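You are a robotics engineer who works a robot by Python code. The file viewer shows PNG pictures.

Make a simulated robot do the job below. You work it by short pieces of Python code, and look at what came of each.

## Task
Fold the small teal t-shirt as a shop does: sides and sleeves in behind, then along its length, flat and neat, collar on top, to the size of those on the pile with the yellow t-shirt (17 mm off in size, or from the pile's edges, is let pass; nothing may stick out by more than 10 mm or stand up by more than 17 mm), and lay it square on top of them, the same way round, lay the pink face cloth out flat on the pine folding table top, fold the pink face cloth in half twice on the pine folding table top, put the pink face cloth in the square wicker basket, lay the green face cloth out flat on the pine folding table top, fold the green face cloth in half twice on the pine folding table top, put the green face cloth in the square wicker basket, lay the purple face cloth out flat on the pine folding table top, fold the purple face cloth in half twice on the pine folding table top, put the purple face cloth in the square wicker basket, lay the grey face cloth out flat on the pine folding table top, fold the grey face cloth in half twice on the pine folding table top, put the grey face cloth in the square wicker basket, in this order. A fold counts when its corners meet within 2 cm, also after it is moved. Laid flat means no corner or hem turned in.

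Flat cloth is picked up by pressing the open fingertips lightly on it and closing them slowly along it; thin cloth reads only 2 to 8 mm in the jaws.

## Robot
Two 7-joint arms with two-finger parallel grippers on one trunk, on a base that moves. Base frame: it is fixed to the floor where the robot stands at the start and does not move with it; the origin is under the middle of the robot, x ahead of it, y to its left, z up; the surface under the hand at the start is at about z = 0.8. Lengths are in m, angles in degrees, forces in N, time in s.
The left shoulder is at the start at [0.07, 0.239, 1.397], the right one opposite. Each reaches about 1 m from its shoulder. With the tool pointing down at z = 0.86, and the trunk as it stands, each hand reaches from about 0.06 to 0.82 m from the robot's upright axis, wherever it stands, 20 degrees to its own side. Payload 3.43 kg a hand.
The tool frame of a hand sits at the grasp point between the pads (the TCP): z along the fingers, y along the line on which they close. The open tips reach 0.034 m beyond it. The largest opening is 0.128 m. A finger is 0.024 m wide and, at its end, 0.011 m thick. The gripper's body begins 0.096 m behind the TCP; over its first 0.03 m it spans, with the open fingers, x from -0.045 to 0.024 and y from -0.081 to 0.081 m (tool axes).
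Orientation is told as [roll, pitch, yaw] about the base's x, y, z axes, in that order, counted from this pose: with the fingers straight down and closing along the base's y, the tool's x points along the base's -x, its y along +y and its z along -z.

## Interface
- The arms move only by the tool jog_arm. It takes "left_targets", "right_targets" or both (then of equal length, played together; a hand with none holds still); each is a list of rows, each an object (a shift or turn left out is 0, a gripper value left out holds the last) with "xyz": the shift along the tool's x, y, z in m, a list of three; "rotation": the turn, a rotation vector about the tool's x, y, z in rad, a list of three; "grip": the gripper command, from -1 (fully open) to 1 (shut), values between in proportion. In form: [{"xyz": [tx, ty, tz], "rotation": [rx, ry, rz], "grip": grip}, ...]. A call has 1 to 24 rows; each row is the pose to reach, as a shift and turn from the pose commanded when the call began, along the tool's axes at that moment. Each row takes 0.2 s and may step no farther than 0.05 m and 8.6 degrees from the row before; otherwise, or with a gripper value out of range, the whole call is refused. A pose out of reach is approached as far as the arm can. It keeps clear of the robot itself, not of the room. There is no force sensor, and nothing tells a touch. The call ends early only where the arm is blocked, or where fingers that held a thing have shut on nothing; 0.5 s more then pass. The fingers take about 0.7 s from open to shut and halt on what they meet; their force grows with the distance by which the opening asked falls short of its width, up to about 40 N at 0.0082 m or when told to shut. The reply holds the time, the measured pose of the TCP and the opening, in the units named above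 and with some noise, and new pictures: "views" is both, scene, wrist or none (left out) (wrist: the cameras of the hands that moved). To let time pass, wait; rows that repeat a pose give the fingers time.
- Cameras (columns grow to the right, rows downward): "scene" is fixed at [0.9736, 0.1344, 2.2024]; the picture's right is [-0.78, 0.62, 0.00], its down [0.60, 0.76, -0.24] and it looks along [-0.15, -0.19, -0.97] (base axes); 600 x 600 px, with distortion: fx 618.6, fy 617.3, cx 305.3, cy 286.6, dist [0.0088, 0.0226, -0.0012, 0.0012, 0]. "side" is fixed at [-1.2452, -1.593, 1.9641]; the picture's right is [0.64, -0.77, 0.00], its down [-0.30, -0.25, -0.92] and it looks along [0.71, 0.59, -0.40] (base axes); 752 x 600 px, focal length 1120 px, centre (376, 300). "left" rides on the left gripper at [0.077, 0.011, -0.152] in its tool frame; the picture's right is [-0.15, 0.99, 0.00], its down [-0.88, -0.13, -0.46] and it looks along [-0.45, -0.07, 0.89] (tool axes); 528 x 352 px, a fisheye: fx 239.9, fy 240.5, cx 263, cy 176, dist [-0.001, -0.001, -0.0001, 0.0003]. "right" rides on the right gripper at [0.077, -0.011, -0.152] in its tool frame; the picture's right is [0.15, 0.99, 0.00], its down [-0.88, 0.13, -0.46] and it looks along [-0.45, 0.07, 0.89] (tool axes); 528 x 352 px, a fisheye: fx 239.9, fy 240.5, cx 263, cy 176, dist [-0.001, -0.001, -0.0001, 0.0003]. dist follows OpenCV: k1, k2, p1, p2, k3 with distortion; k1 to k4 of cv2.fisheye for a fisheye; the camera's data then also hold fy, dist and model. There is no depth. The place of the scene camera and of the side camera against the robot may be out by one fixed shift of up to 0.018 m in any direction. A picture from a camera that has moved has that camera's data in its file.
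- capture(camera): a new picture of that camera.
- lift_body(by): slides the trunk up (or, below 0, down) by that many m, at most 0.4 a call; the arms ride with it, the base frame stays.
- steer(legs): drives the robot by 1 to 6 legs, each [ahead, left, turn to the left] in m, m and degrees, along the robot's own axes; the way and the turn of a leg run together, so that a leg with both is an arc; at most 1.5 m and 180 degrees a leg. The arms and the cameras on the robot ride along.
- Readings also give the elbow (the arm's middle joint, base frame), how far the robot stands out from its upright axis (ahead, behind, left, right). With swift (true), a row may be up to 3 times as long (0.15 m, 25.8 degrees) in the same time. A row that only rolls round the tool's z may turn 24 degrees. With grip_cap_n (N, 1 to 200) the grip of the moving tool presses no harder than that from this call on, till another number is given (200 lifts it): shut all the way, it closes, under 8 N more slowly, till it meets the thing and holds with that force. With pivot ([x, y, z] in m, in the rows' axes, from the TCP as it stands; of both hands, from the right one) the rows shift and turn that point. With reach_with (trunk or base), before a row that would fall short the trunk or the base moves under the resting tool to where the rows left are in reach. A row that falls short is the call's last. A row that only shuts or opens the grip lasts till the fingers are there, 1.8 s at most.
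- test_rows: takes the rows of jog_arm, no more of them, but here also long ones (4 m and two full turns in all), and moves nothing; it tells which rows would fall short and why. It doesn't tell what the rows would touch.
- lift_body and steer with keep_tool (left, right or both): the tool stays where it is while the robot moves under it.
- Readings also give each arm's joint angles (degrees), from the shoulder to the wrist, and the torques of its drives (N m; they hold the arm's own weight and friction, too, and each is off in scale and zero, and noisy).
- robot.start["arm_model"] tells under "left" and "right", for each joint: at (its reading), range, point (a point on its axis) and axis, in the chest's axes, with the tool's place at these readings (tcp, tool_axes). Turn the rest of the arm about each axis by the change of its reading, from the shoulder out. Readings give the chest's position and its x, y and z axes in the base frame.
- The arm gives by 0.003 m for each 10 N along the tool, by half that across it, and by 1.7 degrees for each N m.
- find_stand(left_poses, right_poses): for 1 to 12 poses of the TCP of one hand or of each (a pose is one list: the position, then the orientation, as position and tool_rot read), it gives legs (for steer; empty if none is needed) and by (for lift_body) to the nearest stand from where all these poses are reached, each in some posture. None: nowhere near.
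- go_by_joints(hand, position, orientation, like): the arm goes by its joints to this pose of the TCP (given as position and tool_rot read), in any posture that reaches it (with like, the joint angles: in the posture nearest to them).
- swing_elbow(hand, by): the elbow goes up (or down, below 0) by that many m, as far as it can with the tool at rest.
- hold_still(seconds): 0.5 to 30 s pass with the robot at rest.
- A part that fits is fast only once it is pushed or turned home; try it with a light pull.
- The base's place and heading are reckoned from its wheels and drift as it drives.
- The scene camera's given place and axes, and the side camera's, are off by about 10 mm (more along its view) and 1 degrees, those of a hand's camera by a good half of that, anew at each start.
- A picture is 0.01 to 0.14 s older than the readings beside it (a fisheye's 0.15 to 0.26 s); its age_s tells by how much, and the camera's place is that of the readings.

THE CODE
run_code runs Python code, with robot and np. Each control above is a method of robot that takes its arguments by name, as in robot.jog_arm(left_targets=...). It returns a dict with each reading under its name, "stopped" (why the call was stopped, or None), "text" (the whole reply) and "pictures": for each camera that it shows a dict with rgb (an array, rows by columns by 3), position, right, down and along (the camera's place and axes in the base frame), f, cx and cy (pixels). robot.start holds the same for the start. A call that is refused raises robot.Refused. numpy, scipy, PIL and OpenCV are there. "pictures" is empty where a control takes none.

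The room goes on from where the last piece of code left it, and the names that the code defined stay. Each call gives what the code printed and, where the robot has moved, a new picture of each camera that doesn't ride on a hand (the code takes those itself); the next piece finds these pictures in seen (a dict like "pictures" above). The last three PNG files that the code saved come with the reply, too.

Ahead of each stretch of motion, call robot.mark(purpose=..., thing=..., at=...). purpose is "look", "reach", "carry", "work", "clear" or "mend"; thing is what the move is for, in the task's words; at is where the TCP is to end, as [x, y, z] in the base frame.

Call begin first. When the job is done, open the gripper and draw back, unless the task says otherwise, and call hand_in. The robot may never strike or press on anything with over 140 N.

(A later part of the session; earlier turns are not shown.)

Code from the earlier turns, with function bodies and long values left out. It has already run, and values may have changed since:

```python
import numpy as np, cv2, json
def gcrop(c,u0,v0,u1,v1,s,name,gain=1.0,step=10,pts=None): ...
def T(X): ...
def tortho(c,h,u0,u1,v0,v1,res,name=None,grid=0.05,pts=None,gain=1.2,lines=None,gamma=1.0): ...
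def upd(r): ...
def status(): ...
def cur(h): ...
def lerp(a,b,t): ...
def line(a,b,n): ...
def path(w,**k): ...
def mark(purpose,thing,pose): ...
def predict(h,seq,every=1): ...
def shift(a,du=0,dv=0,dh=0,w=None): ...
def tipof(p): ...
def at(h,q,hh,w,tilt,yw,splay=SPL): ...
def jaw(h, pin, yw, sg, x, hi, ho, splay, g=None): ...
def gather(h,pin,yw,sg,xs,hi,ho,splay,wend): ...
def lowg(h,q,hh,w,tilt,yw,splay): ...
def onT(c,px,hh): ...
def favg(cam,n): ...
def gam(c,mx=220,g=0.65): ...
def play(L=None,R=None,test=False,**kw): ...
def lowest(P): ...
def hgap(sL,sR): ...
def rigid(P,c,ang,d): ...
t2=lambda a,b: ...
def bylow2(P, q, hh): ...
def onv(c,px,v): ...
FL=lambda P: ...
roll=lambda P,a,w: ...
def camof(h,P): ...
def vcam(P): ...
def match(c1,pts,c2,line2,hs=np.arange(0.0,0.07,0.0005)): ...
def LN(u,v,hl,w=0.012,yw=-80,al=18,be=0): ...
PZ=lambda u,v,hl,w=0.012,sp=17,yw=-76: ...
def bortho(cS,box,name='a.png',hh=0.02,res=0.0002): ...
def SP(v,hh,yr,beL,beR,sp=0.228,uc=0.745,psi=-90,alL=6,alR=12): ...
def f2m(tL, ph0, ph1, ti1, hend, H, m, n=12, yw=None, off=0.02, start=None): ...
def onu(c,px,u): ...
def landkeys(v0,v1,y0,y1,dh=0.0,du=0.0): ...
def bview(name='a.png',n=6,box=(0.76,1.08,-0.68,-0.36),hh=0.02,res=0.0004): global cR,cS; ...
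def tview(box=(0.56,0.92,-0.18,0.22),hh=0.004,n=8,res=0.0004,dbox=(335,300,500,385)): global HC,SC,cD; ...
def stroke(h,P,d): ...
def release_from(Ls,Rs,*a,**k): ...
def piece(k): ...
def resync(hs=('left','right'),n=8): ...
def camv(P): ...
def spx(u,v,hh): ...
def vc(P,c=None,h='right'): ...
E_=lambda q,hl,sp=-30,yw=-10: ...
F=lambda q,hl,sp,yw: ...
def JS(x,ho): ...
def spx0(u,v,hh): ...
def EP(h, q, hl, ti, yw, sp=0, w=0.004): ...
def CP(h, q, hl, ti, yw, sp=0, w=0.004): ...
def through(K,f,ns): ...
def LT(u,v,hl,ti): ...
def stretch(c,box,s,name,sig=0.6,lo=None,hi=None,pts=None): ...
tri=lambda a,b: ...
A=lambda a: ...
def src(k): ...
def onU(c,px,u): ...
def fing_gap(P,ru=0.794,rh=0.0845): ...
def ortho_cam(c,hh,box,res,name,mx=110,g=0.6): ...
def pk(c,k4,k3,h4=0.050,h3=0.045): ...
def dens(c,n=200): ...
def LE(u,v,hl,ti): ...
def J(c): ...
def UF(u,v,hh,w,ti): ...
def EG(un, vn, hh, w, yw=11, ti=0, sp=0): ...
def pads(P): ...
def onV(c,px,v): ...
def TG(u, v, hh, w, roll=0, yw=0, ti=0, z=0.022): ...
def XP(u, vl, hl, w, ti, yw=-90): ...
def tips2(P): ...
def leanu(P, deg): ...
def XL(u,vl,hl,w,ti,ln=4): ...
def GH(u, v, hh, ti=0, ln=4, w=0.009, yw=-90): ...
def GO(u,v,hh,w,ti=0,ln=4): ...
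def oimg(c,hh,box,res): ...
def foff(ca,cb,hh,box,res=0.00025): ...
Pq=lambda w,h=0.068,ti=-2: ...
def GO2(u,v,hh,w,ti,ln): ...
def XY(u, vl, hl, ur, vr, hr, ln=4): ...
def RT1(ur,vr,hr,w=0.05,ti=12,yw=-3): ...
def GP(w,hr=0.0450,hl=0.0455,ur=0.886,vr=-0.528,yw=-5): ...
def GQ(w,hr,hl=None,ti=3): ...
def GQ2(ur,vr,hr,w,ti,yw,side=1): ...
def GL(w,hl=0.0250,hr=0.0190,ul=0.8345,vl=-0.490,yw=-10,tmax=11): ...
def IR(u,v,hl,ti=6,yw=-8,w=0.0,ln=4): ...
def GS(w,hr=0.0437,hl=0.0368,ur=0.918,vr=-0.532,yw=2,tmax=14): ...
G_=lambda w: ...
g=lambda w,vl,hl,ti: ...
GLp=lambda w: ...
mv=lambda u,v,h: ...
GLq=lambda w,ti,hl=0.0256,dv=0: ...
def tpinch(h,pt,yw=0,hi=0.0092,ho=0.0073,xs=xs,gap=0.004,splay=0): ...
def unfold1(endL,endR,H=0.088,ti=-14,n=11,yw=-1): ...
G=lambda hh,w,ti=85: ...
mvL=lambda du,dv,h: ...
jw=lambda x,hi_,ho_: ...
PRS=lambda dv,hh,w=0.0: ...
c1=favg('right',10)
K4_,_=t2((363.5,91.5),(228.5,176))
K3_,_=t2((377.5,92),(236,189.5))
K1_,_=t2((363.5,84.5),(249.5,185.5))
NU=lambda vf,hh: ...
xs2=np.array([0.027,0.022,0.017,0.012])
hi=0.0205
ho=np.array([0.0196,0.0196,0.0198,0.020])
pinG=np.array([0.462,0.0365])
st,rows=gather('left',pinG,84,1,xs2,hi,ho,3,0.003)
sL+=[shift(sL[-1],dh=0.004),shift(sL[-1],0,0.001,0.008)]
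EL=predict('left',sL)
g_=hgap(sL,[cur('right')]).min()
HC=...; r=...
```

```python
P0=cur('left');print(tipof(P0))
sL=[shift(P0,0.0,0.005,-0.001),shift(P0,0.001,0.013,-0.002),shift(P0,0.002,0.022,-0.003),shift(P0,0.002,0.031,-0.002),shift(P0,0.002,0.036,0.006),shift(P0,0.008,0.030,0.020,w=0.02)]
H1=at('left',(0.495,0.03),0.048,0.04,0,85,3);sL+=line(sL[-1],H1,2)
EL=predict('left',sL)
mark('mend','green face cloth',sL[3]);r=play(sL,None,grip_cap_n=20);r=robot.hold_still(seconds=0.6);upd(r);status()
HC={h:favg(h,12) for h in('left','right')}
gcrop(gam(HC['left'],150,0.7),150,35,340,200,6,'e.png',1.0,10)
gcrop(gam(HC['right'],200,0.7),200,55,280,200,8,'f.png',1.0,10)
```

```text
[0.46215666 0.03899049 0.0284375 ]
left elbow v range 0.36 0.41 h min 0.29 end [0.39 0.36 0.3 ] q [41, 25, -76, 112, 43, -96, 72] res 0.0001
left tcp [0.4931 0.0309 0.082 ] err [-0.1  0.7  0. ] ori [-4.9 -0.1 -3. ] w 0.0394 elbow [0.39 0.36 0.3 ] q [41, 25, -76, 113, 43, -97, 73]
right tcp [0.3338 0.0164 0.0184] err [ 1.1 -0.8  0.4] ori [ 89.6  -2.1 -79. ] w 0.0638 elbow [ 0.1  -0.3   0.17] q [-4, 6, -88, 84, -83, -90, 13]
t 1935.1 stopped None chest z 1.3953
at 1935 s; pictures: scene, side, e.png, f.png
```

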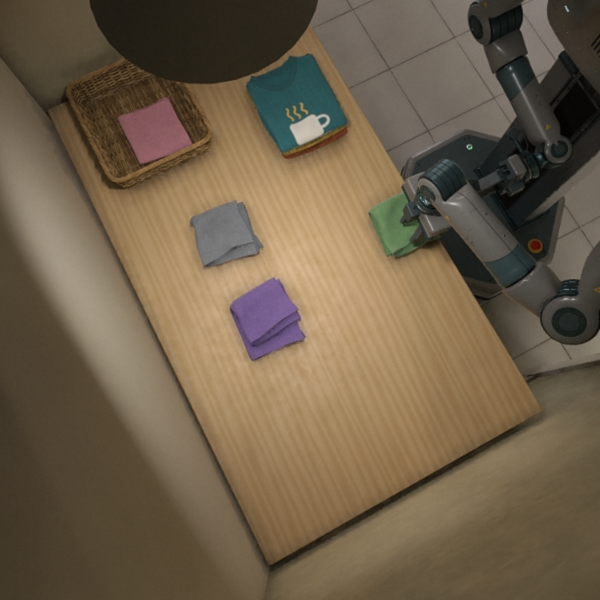

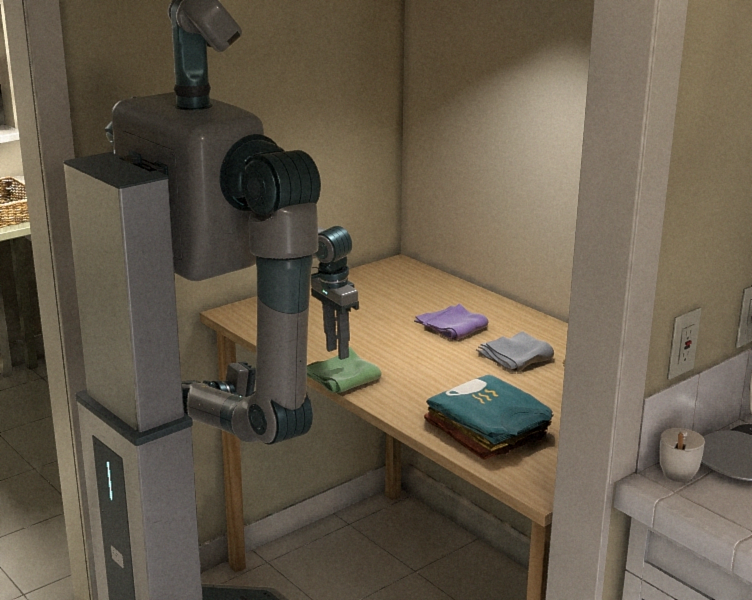

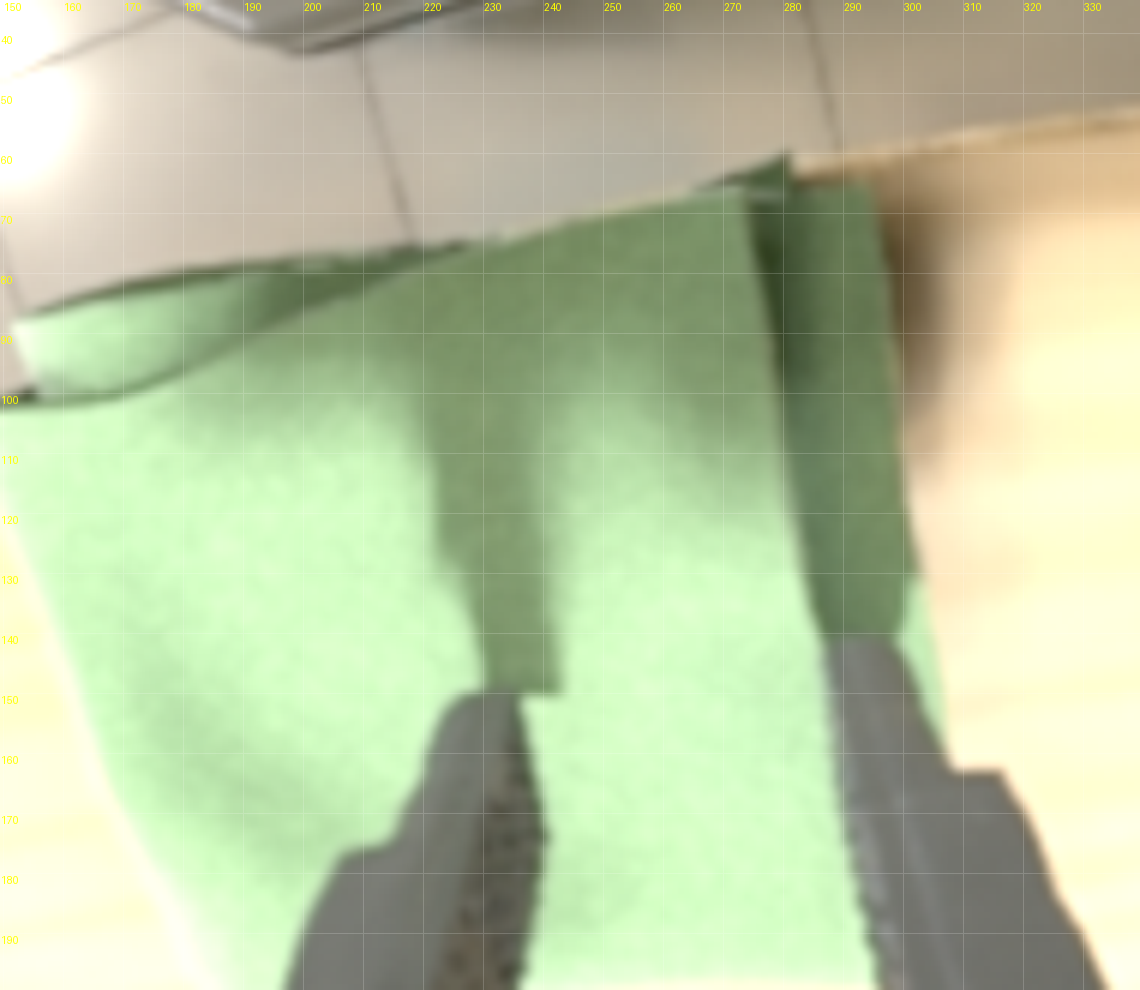

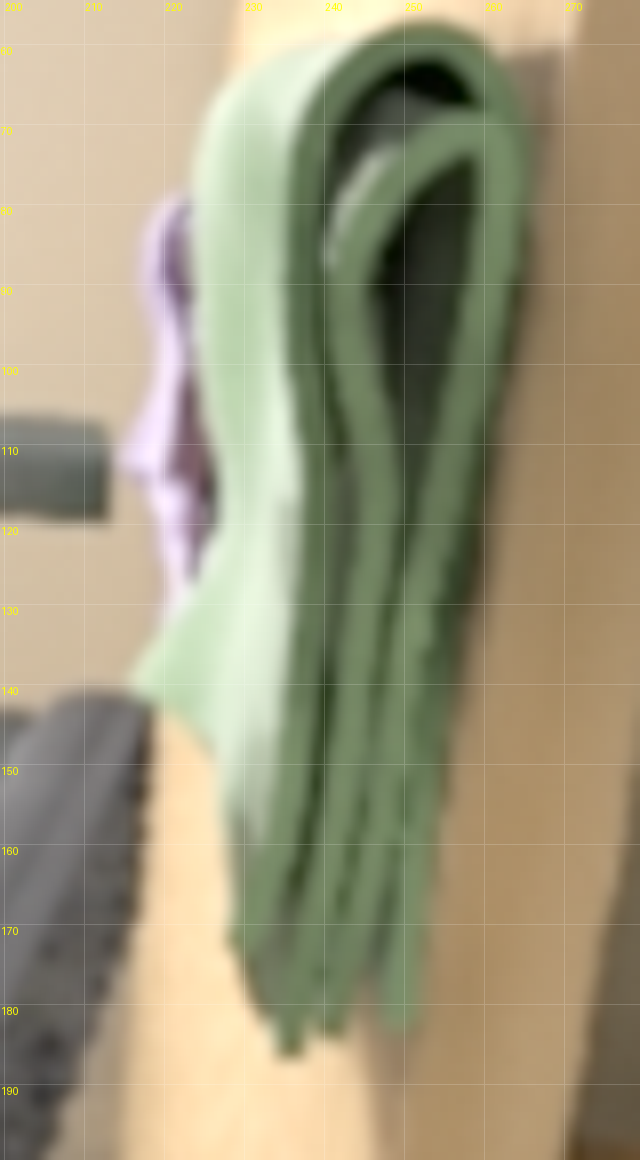

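```python
print('k4',t2((273,67),(229,172)),'k3',t2((295,65),(236,186.5)),'k1',t2((281.5,59.5),(249.5,183.5)))
print('k3 hem',[onT(HC['left'],p_,0.016).round(4) for p_ in((297.5,80),(299,95),(300.5,110))],'k4 hem',[onT(HC['left'],p_,0.025).round(4) for p_ in((276,80),(279,95),(280.5,110))])
k3h=onT(HC['left'],(299,95),0.016);pinF_=np.array([0.457,k3h[1]-0.0068])
jw=lambda x,dh=0:shift(jaw('left',pinF_,84,-1,x,0.0135,0.0176,3),dh=dh)
print(tips2(jw(0.038)),tips2(jw(0.0265)))
sL=path([cur('left'),jw(0.038,0.024),jw(0.038,0.008)],step=0.018)+[jw(0.038,0.002),jw(0.038),jw(0.034),jw(0.030),jw(0.0265),jw(0.0265)]
EL=predict('left',sL);g_=hgap(sL,[cur('right')]).min();print(g_)
if g_>0.025 and EL[:,1].max()<0.475:
    mark('mend','green face cloth',sL[-1]);r=play(sL,None,grip_cap_n=40);status()
    HC={h:favg(h,10) for h in('left','right')}
    gcrop(gam(HC['left'],150,0.7),200,80,330,200,7,'e.png',1.0,10)
    gcrop(gam(HC['right'],200,0.7),200,55,280,200,8,'f.png',1.0,10)
```

```text
k4 (array([0.4286, 0.054 , 0.0255]), [0.0011, 0.0011]) k3 (array([0.4316, 0.073 , 0.0156]), [0.0011, 0.0011]) k1 (array([0.4252, 0.0643, 0.002 ]), [0.0004, 0.0004])
k3 hem [array([0.4445, 0.0733, 0.016 ]), array([0.4579, 0.0721, 0.016 ]), array([0.4718, 0.0708, 0.016 ])] k4 hem [array([0.4393, 0.055 , 0.025 ]), array([0.4523, 0.0546, 0.025 ]), array([0.4654, 0.0531, 0.025 ])]
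[[0.457, 0.0653, 0.0135], [0.4531, 0.0277, 0.0176]] [[0.457, 0.0653, 0.0135], [0.4543, 0.0392, 0.0176]]
left elbow v range 0.36 0.41 h min 0.29 end [0.33 0.41 0.29] q [34, 34, -75, 116, 42, -83, 68] res 0.0001
0.063
left tcp [0.4541 0.0585 0.0491] err [-0.4  0.9  0. ] ori [-5.3 -9.1 -2.1] w 0.0261 elbow [0.33 0.41 0.29] q [34, 34, -75, 117, 41, -83, 69]
right tcp [0.3337 0.0166 0.0184] err [ 1.1 -0.6  0.4] ori [ 89.6  -2.1 -79. ] w 0.0638 elbow [ 0.1  -0.3   0.17] q [-4, 6, -88, 84, -83, -90, 13]
t 1937.6 stopped None chest z 1.3953
at 1938 s; pictures: scene, side, e.png, f.png
```

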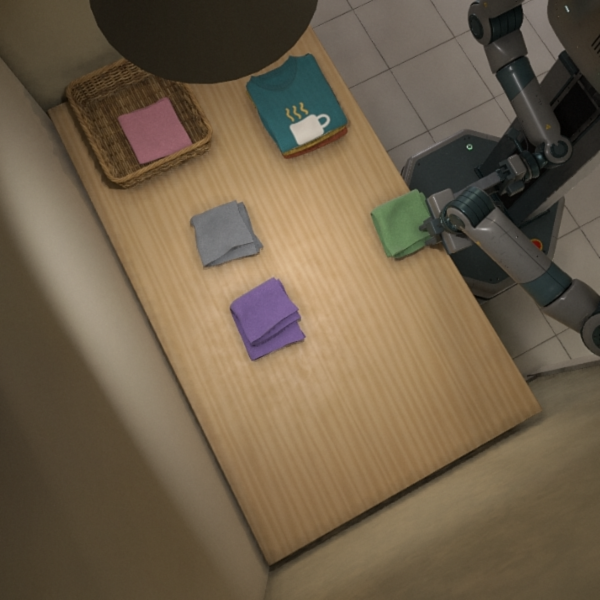

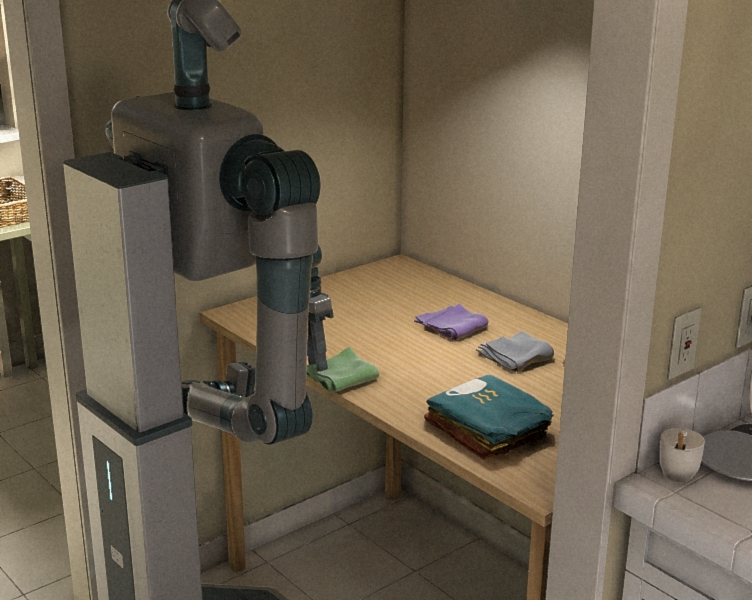

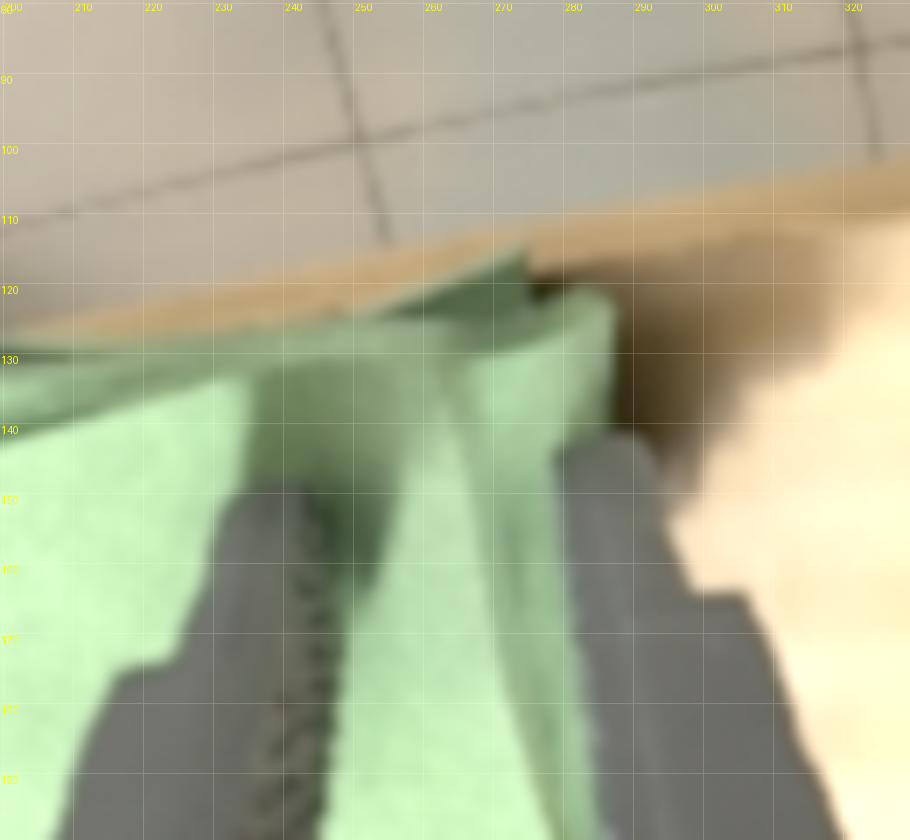

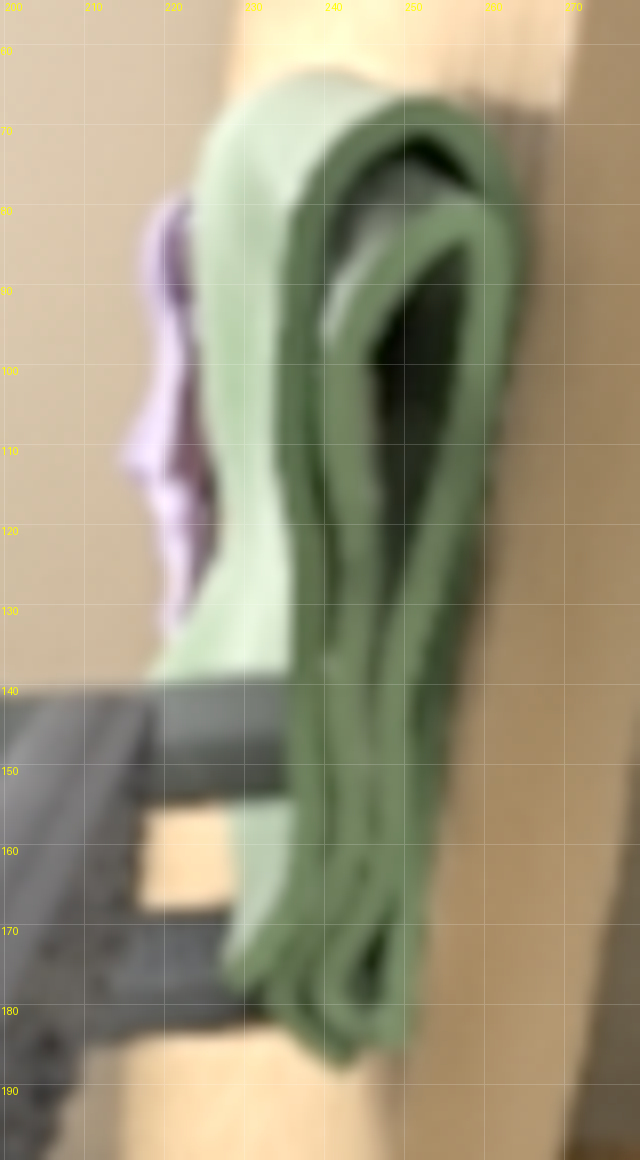

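```python
H1=at('left',(0.470,0.052),0.046,0.030,0,84,3)
sL=[jw(0.0265,0.004),jw(0.0265,0.013),lerp(jw(0.0265,0.026),H1,0.5),H1]
r=play(sL,None,grip_cap_n=20);r=robot.hold_still(seconds=0.6);upd(r);status()
HC={h:favg(h,12) for h in('left','right')}
gcrop(gam(HC['left'],150,0.7),200,70,330,200,7,'e.png',1.0,10)
gcrop(gam(HC['right'],200,0.7),200,55,280,200,8,'f.png',1.0,10)
```

```text
left tcp [0.4683 0.0533 0.0801] err [0.1 1.1 0.1] ori [-5.7 -0.4 -3.2] w 0.029 elbow [0.37 0.38 0.3 ] q [38, 29, -76, 118, 41, -96, 73]
right tcp [0.3338 0.0165 0.0184] err [ 1.1 -0.7  0.4] ori [ 89.6  -2.1 -79. ] w 0.0638 elbow [ 0.1  -0.3   0.17] q [-4, 6, -88, 84, -83, -90, 13]
t 1939.5 stopped None chest z 1.3953
at 1939 s; pictures: scene, side, e.png, f.png
```

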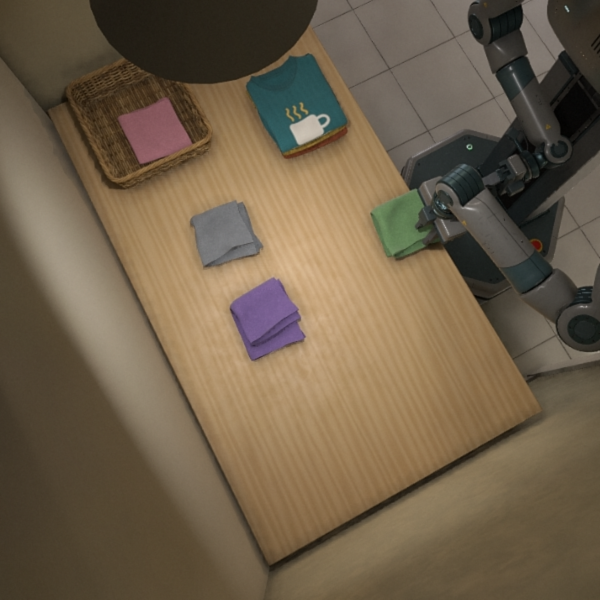

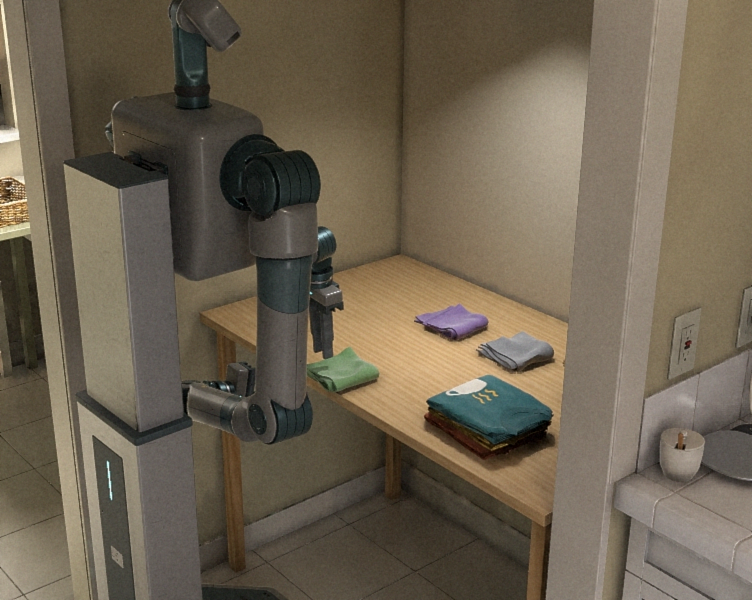

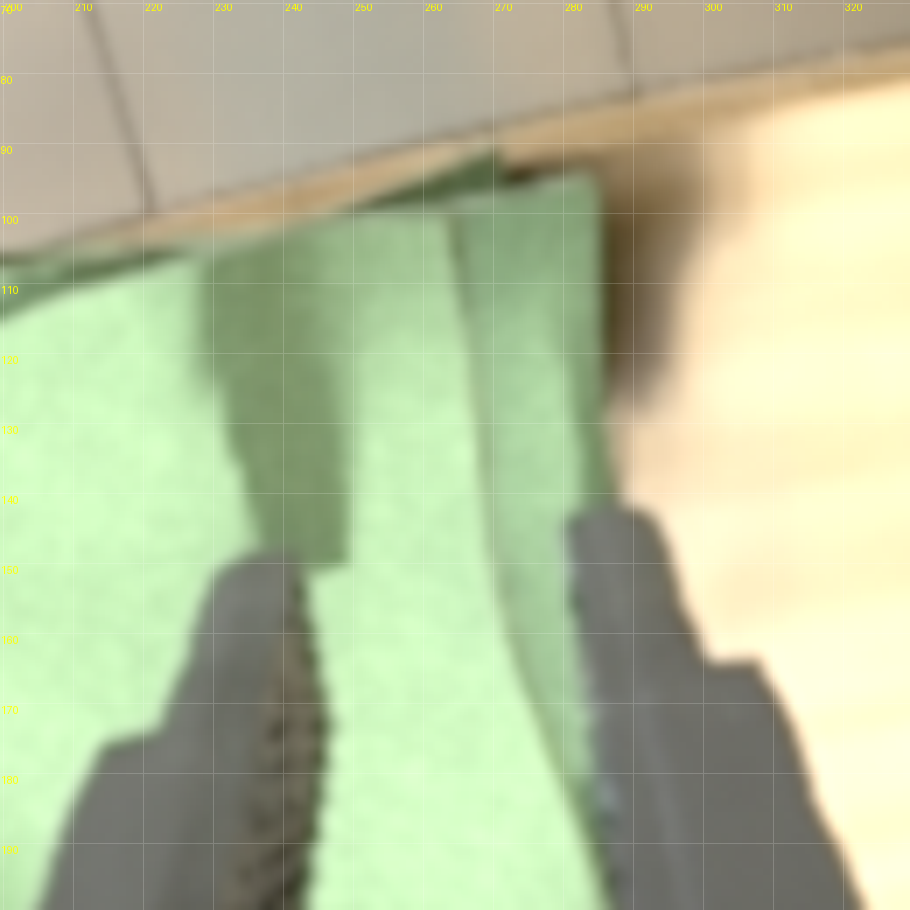

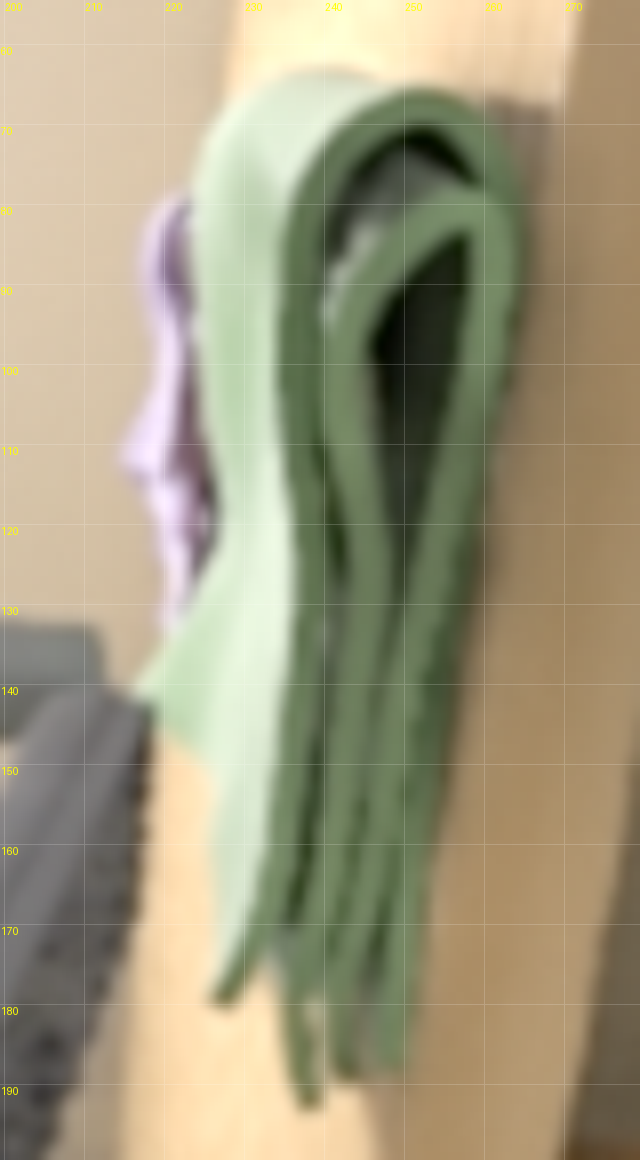

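```python
import inspect
status()
```

```text
left tcp [0.4683 0.0533 0.0801] err [0.1 1.1 0.1] ori [-5.7 -0.4 -3.2] w 0.029 elbow [0.37 0.38 0.3 ] q [38, 29, -76, 118, 41, -96, 73]
right tcp [0.3338 0.0165 0.0184] err [ 1.1 -0.7  0.4] ori [ 89.6  -2.1 -79. ] w 0.0638 elbow [ 0.1  -0.3   0.17] q [-4, 6, -88, 84, -83, -90, 13]
t 1939.5 stopped None chest z 1.3953
at 1939 s; pictures: none, as the robot has not moved
```

```python
SC=favg('scene',8);tortho(gam(SC,220,0.8),0.015,0.38,1.10,-0.67,0.2,0.001,'a.png',grid=0.05,gain=1.0)
HC={h:favg(h,4) for h in('left','right')}
gcrop(gam(HC['left'],230,0.8),200,40,360,150,6,'l.png',1.0,10)
gcrop(gam(HC['right'],230,0.8),190,140,360,240,6,'r.png',1.0,10)
```

```text
at 1939 s; pictures: a.png, l.png, r.png
```

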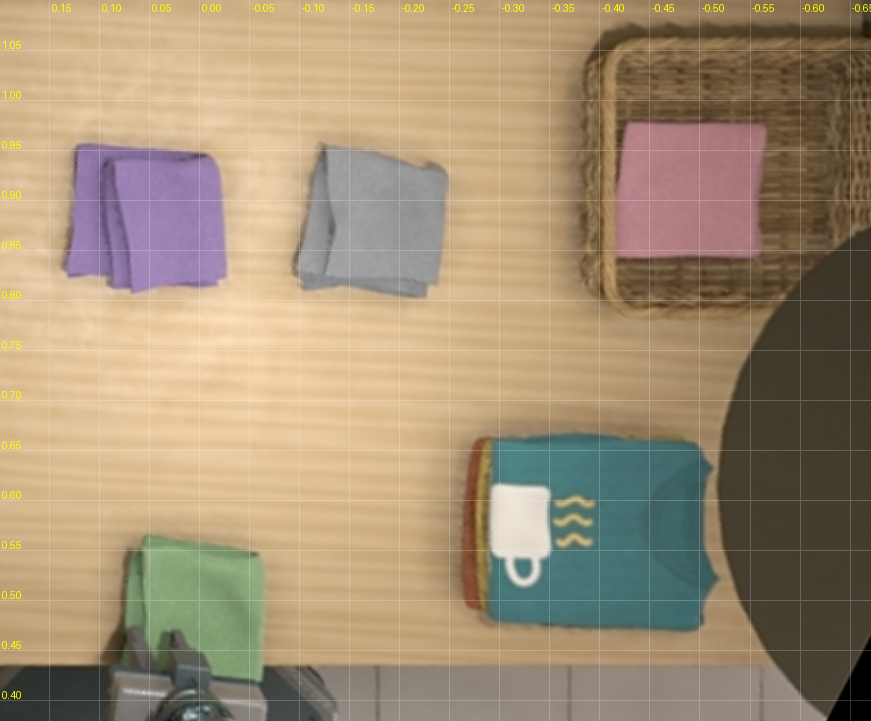

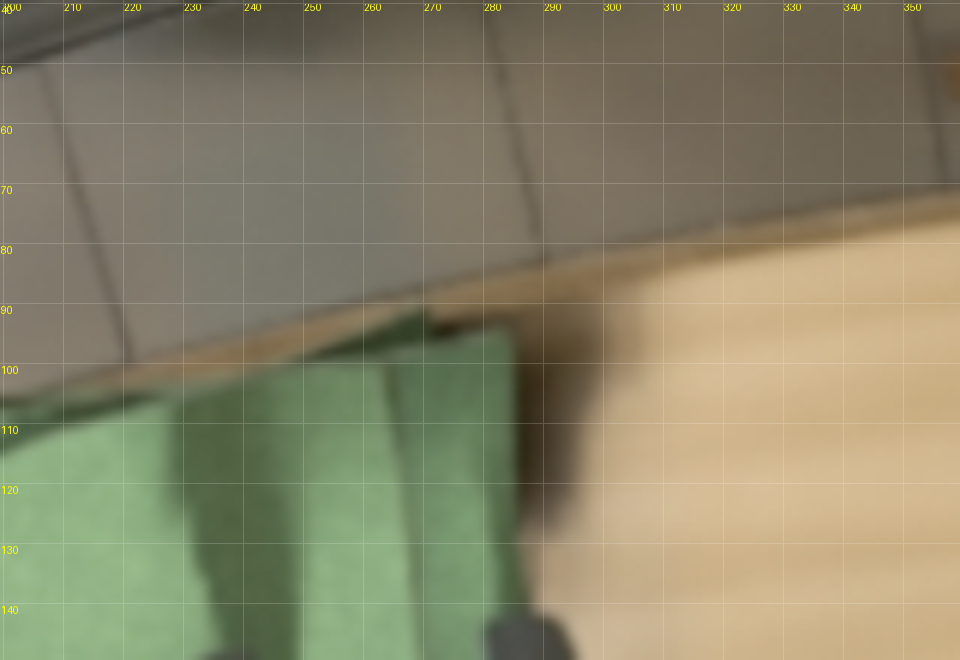

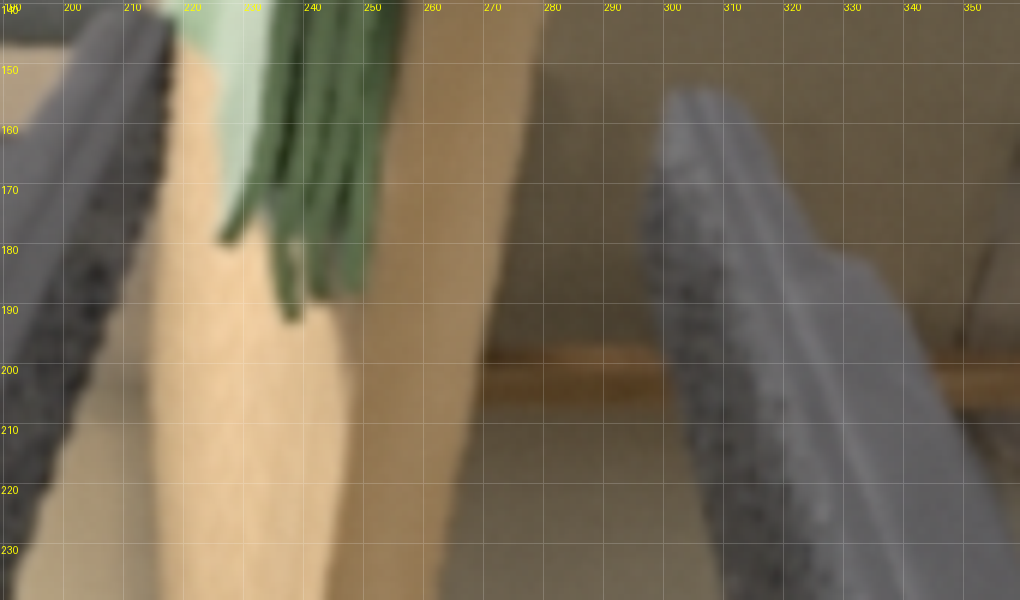

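```python
gcrop(gam(HC['left'],170,0.7),200,70,340,230,6,'l.png',1.0,10)
gcrop(gam(HC['right'],200,0.7),200,45,280,205,7,'r.png',1.0,10)
for hh in (0.019,0.024):
    print(hh,[onT(HC['left'],p_,hh).round(4).tolist() for p_ in((263,100),(265,120),(267.5,145),(270,170))])
print([onT(HC['left'],p_,0.014).round(4).tolist() for p_ in((285,95),(285,120),(287,140))])
print(T(HC['left']['position']),T(HC['right']['position']))
```

```text
0.019 [[0.4299, 0.0633, 0.019], [0.4479, 0.0605, 0.019], [0.4717, 0.0569, 0.019], [0.4979, 0.0531, 0.019]]
0.024 [[0.4289, 0.0635, 0.024], [0.4464, 0.0609, 0.024], [0.4696, 0.0574, 0.024], [0.4951, 0.0536, 0.024]]
[[0.4312, 0.0827, 0.014], [0.4537, 0.0777, 0.014], [0.4733, 0.0754, 0.014]]
[0.38582866 0.07365961 0.2216147 ] [ 0.19460593 -0.05562224  0.05251514]
at 1939 s; pictures: l.png, r.png
```

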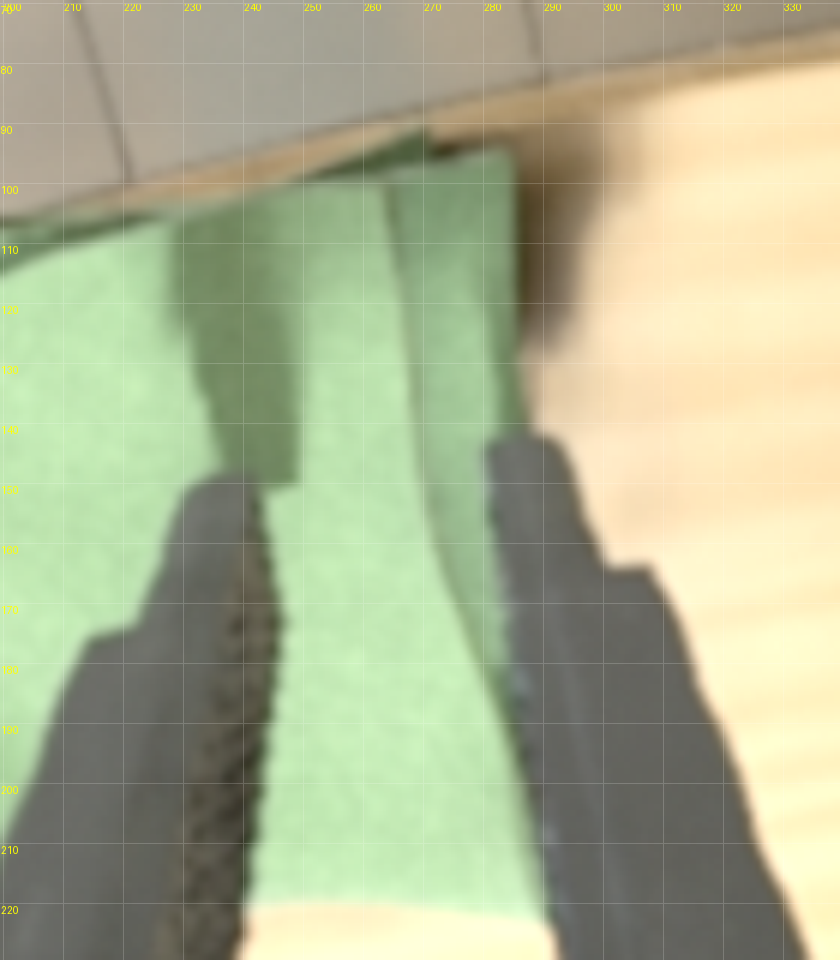

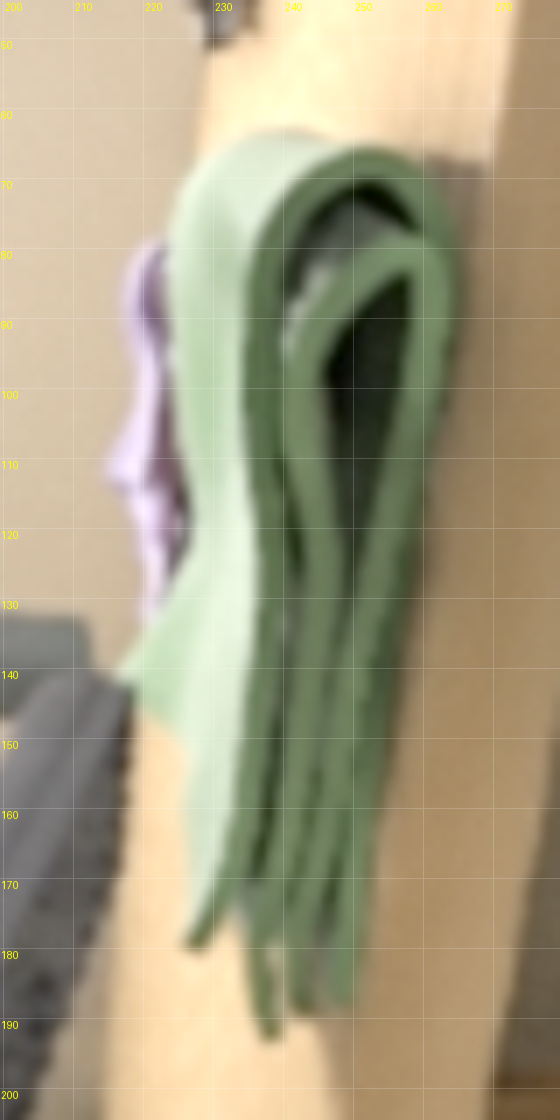

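```python
xs2=np.array([0.0245,0.020,0.016,0.012])
hi=0.0195;ho=np.array([0.0182,0.0182,0.0184,0.0187])
pinG=np.array([0.448,0.0605-0.0205])
st,rows=gather('left',pinG,82,1,xs2,hi,ho,3,0.003)
print(tips2(st),tips2(rows[2]))
sL=path([cur('left'),shift(st,dh=0.020),shift(st,dh=0.007)],step=0.016)+[shift(st,dh=0.002),st]+rows+[rows[-1]]*2
sL+=[shift(sL[-1],dh=0.003),shift(sL[-1],0,0.002,0.007)]
EL=predict('left',sL);g_=hgap(sL,[cur('right')]).min();print(g_)
if g_>0.02 and EL[:,1].max()<0.475:
    mark('mend','green face cloth',rows[-1]);r=play(sL,None,grip_cap_n=20);status()
    HC={h:favg(h,10) for h in('left','right')}
    gcrop(gam(HC['left'],150,0.7),200,80,330,200,7,'e.png',1.0,10)
    gcrop(gam(HC['right'],200,0.7),200,55,280,200,8,'f.png',1.0,10)
```

```text
[[0.4514, 0.0642, 0.0182], [0.448, 0.04, 0.0195]] [[0.4497, 0.0519, 0.0187], [0.448, 0.04, 0.0195]]
left elbow v range 0.38 0.39 h min 0.29 end [0.35 0.39 0.29] q [36, 30, -77, 118, 40, -91, 70] res 0.0002
0.057
left tcp [0.4466 0.0463 0.0596] err [-0.2  0.3 -0.7] ori [-7.7 -4.5 -2.5] w 0.0029 elbow [0.35 0.39 0.29] q [36, 30, -77, 118, 40, -90, 71]
right tcp [0.3339 0.0165 0.0185] err [ 1.2 -0.7  0.5] ori [ 89.6  -2.1 -79. ] w 0.0638 elbow [ 0.1  -0.3   0.17] q [-4, 6, -88, 84, -83, -90, 13]
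t 1942.8 stopped None chest z 1.3962
at 1943 s; pictures: scene, side, e.png, f.png
```

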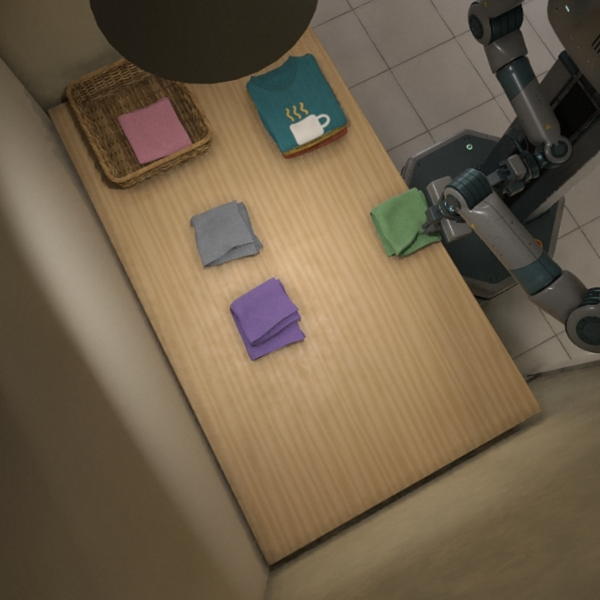

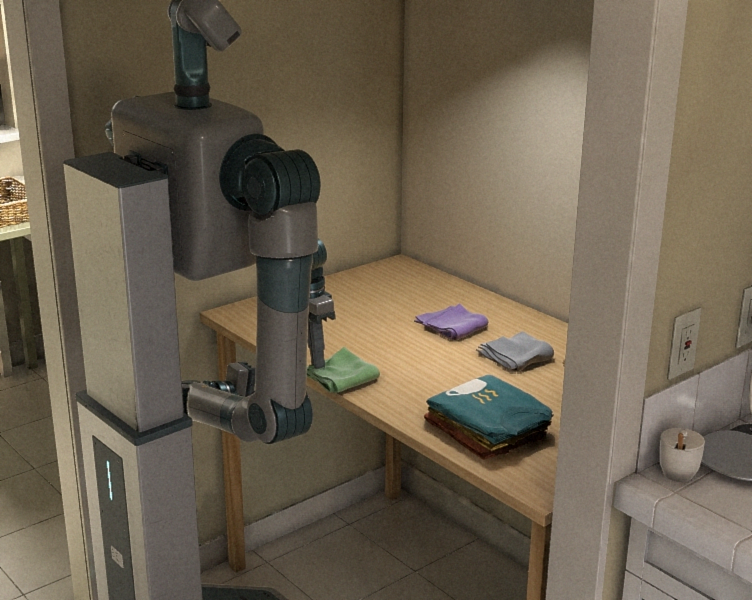

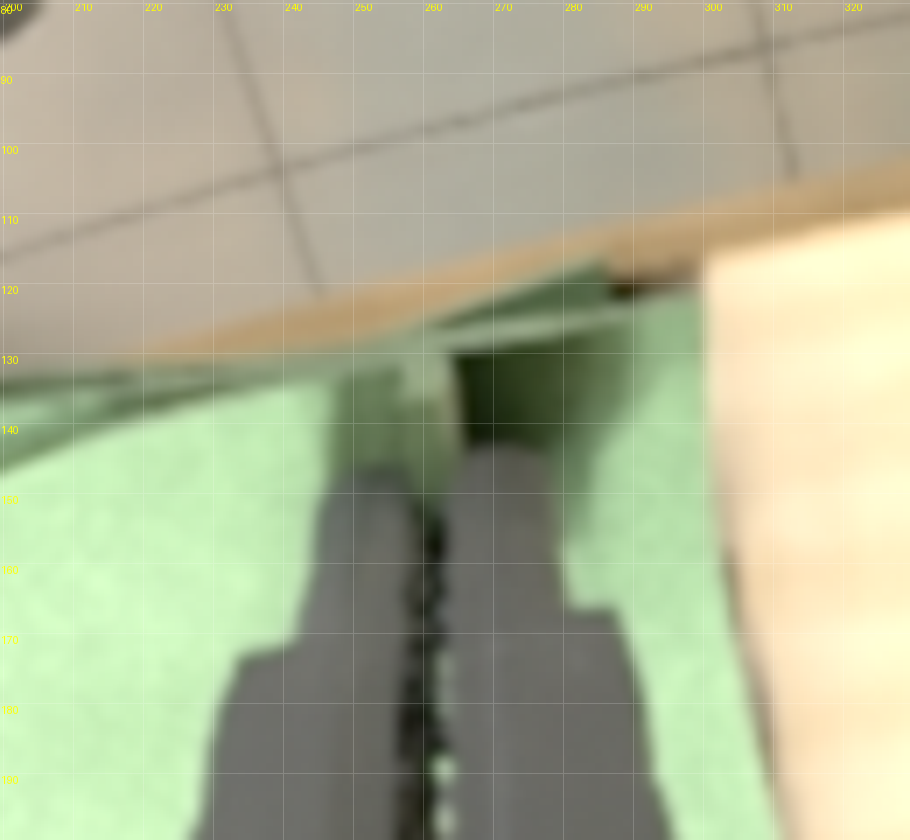

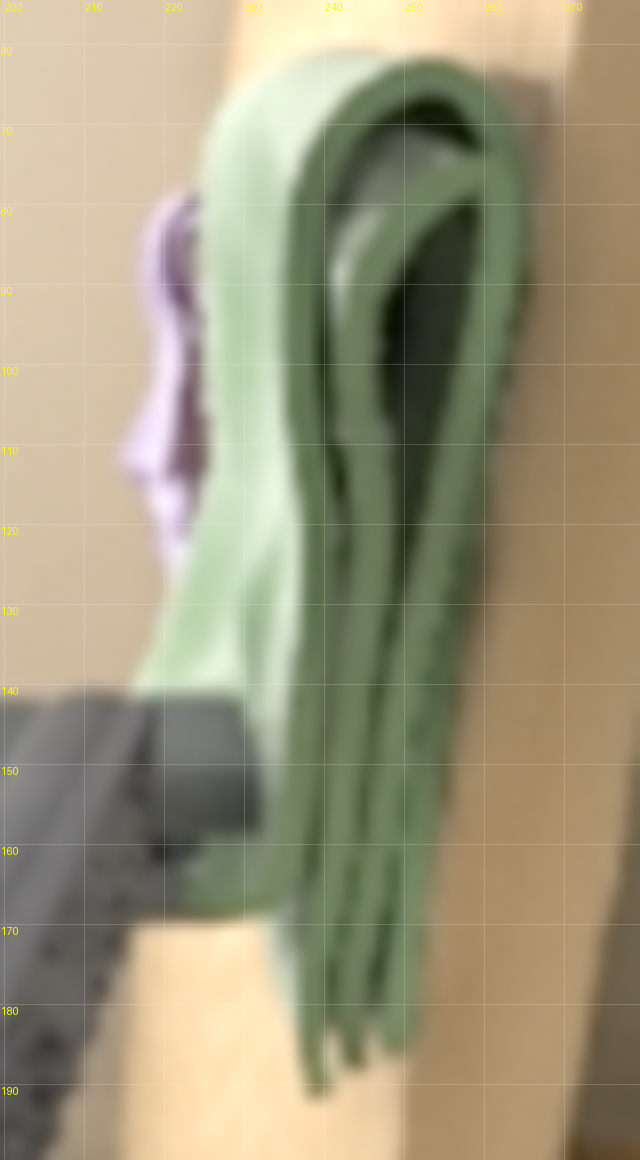

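```python
P0=cur('left');print(tipof(P0))
sL=[shift(P0,0,0.001,0.005),shift(P0,0.0005,0.004,0.007),shift(P0,0.001,0.008,0.007),shift(P0,0.0015,0.011,0.005)]
mark('mend','green face cloth',sL[-1]);r=play(sL,None,grip_cap_n=20);status()
HC={h:favg(h,10) for h in('left','right')}
gcrop(gam(HC['left'],150,0.7),200,80,330,200,7,'e.png',1.0,10)
gcrop(gam(HC['right'],200,0.7),200,55,280,200,8,'f.png',1.0,10)
```

```text
[0.4482083 0.0434821 0.0264   ]
left tcp [0.448  0.0575 0.0653] err [-0.2  0.6  0. ] ori [-7.7 -4.5 -2.5] w 0.0029 elbow [0.35 0.4  0.29] q [36, 32, -77, 120, 40, -90, 71]
right tcp [0.3338 0.0166 0.0184] err [ 1.2 -0.6  0.4] ori [ 89.6  -2.1 -79. ] w 0.0638 elbow [ 0.1  -0.3   0.17] q [-4, 6, -88, 84, -83, -90, 13]
t 1944.0 stopped None chest z 1.3962
at 1944 s; pictures: scene, side, e.png, f.png
```

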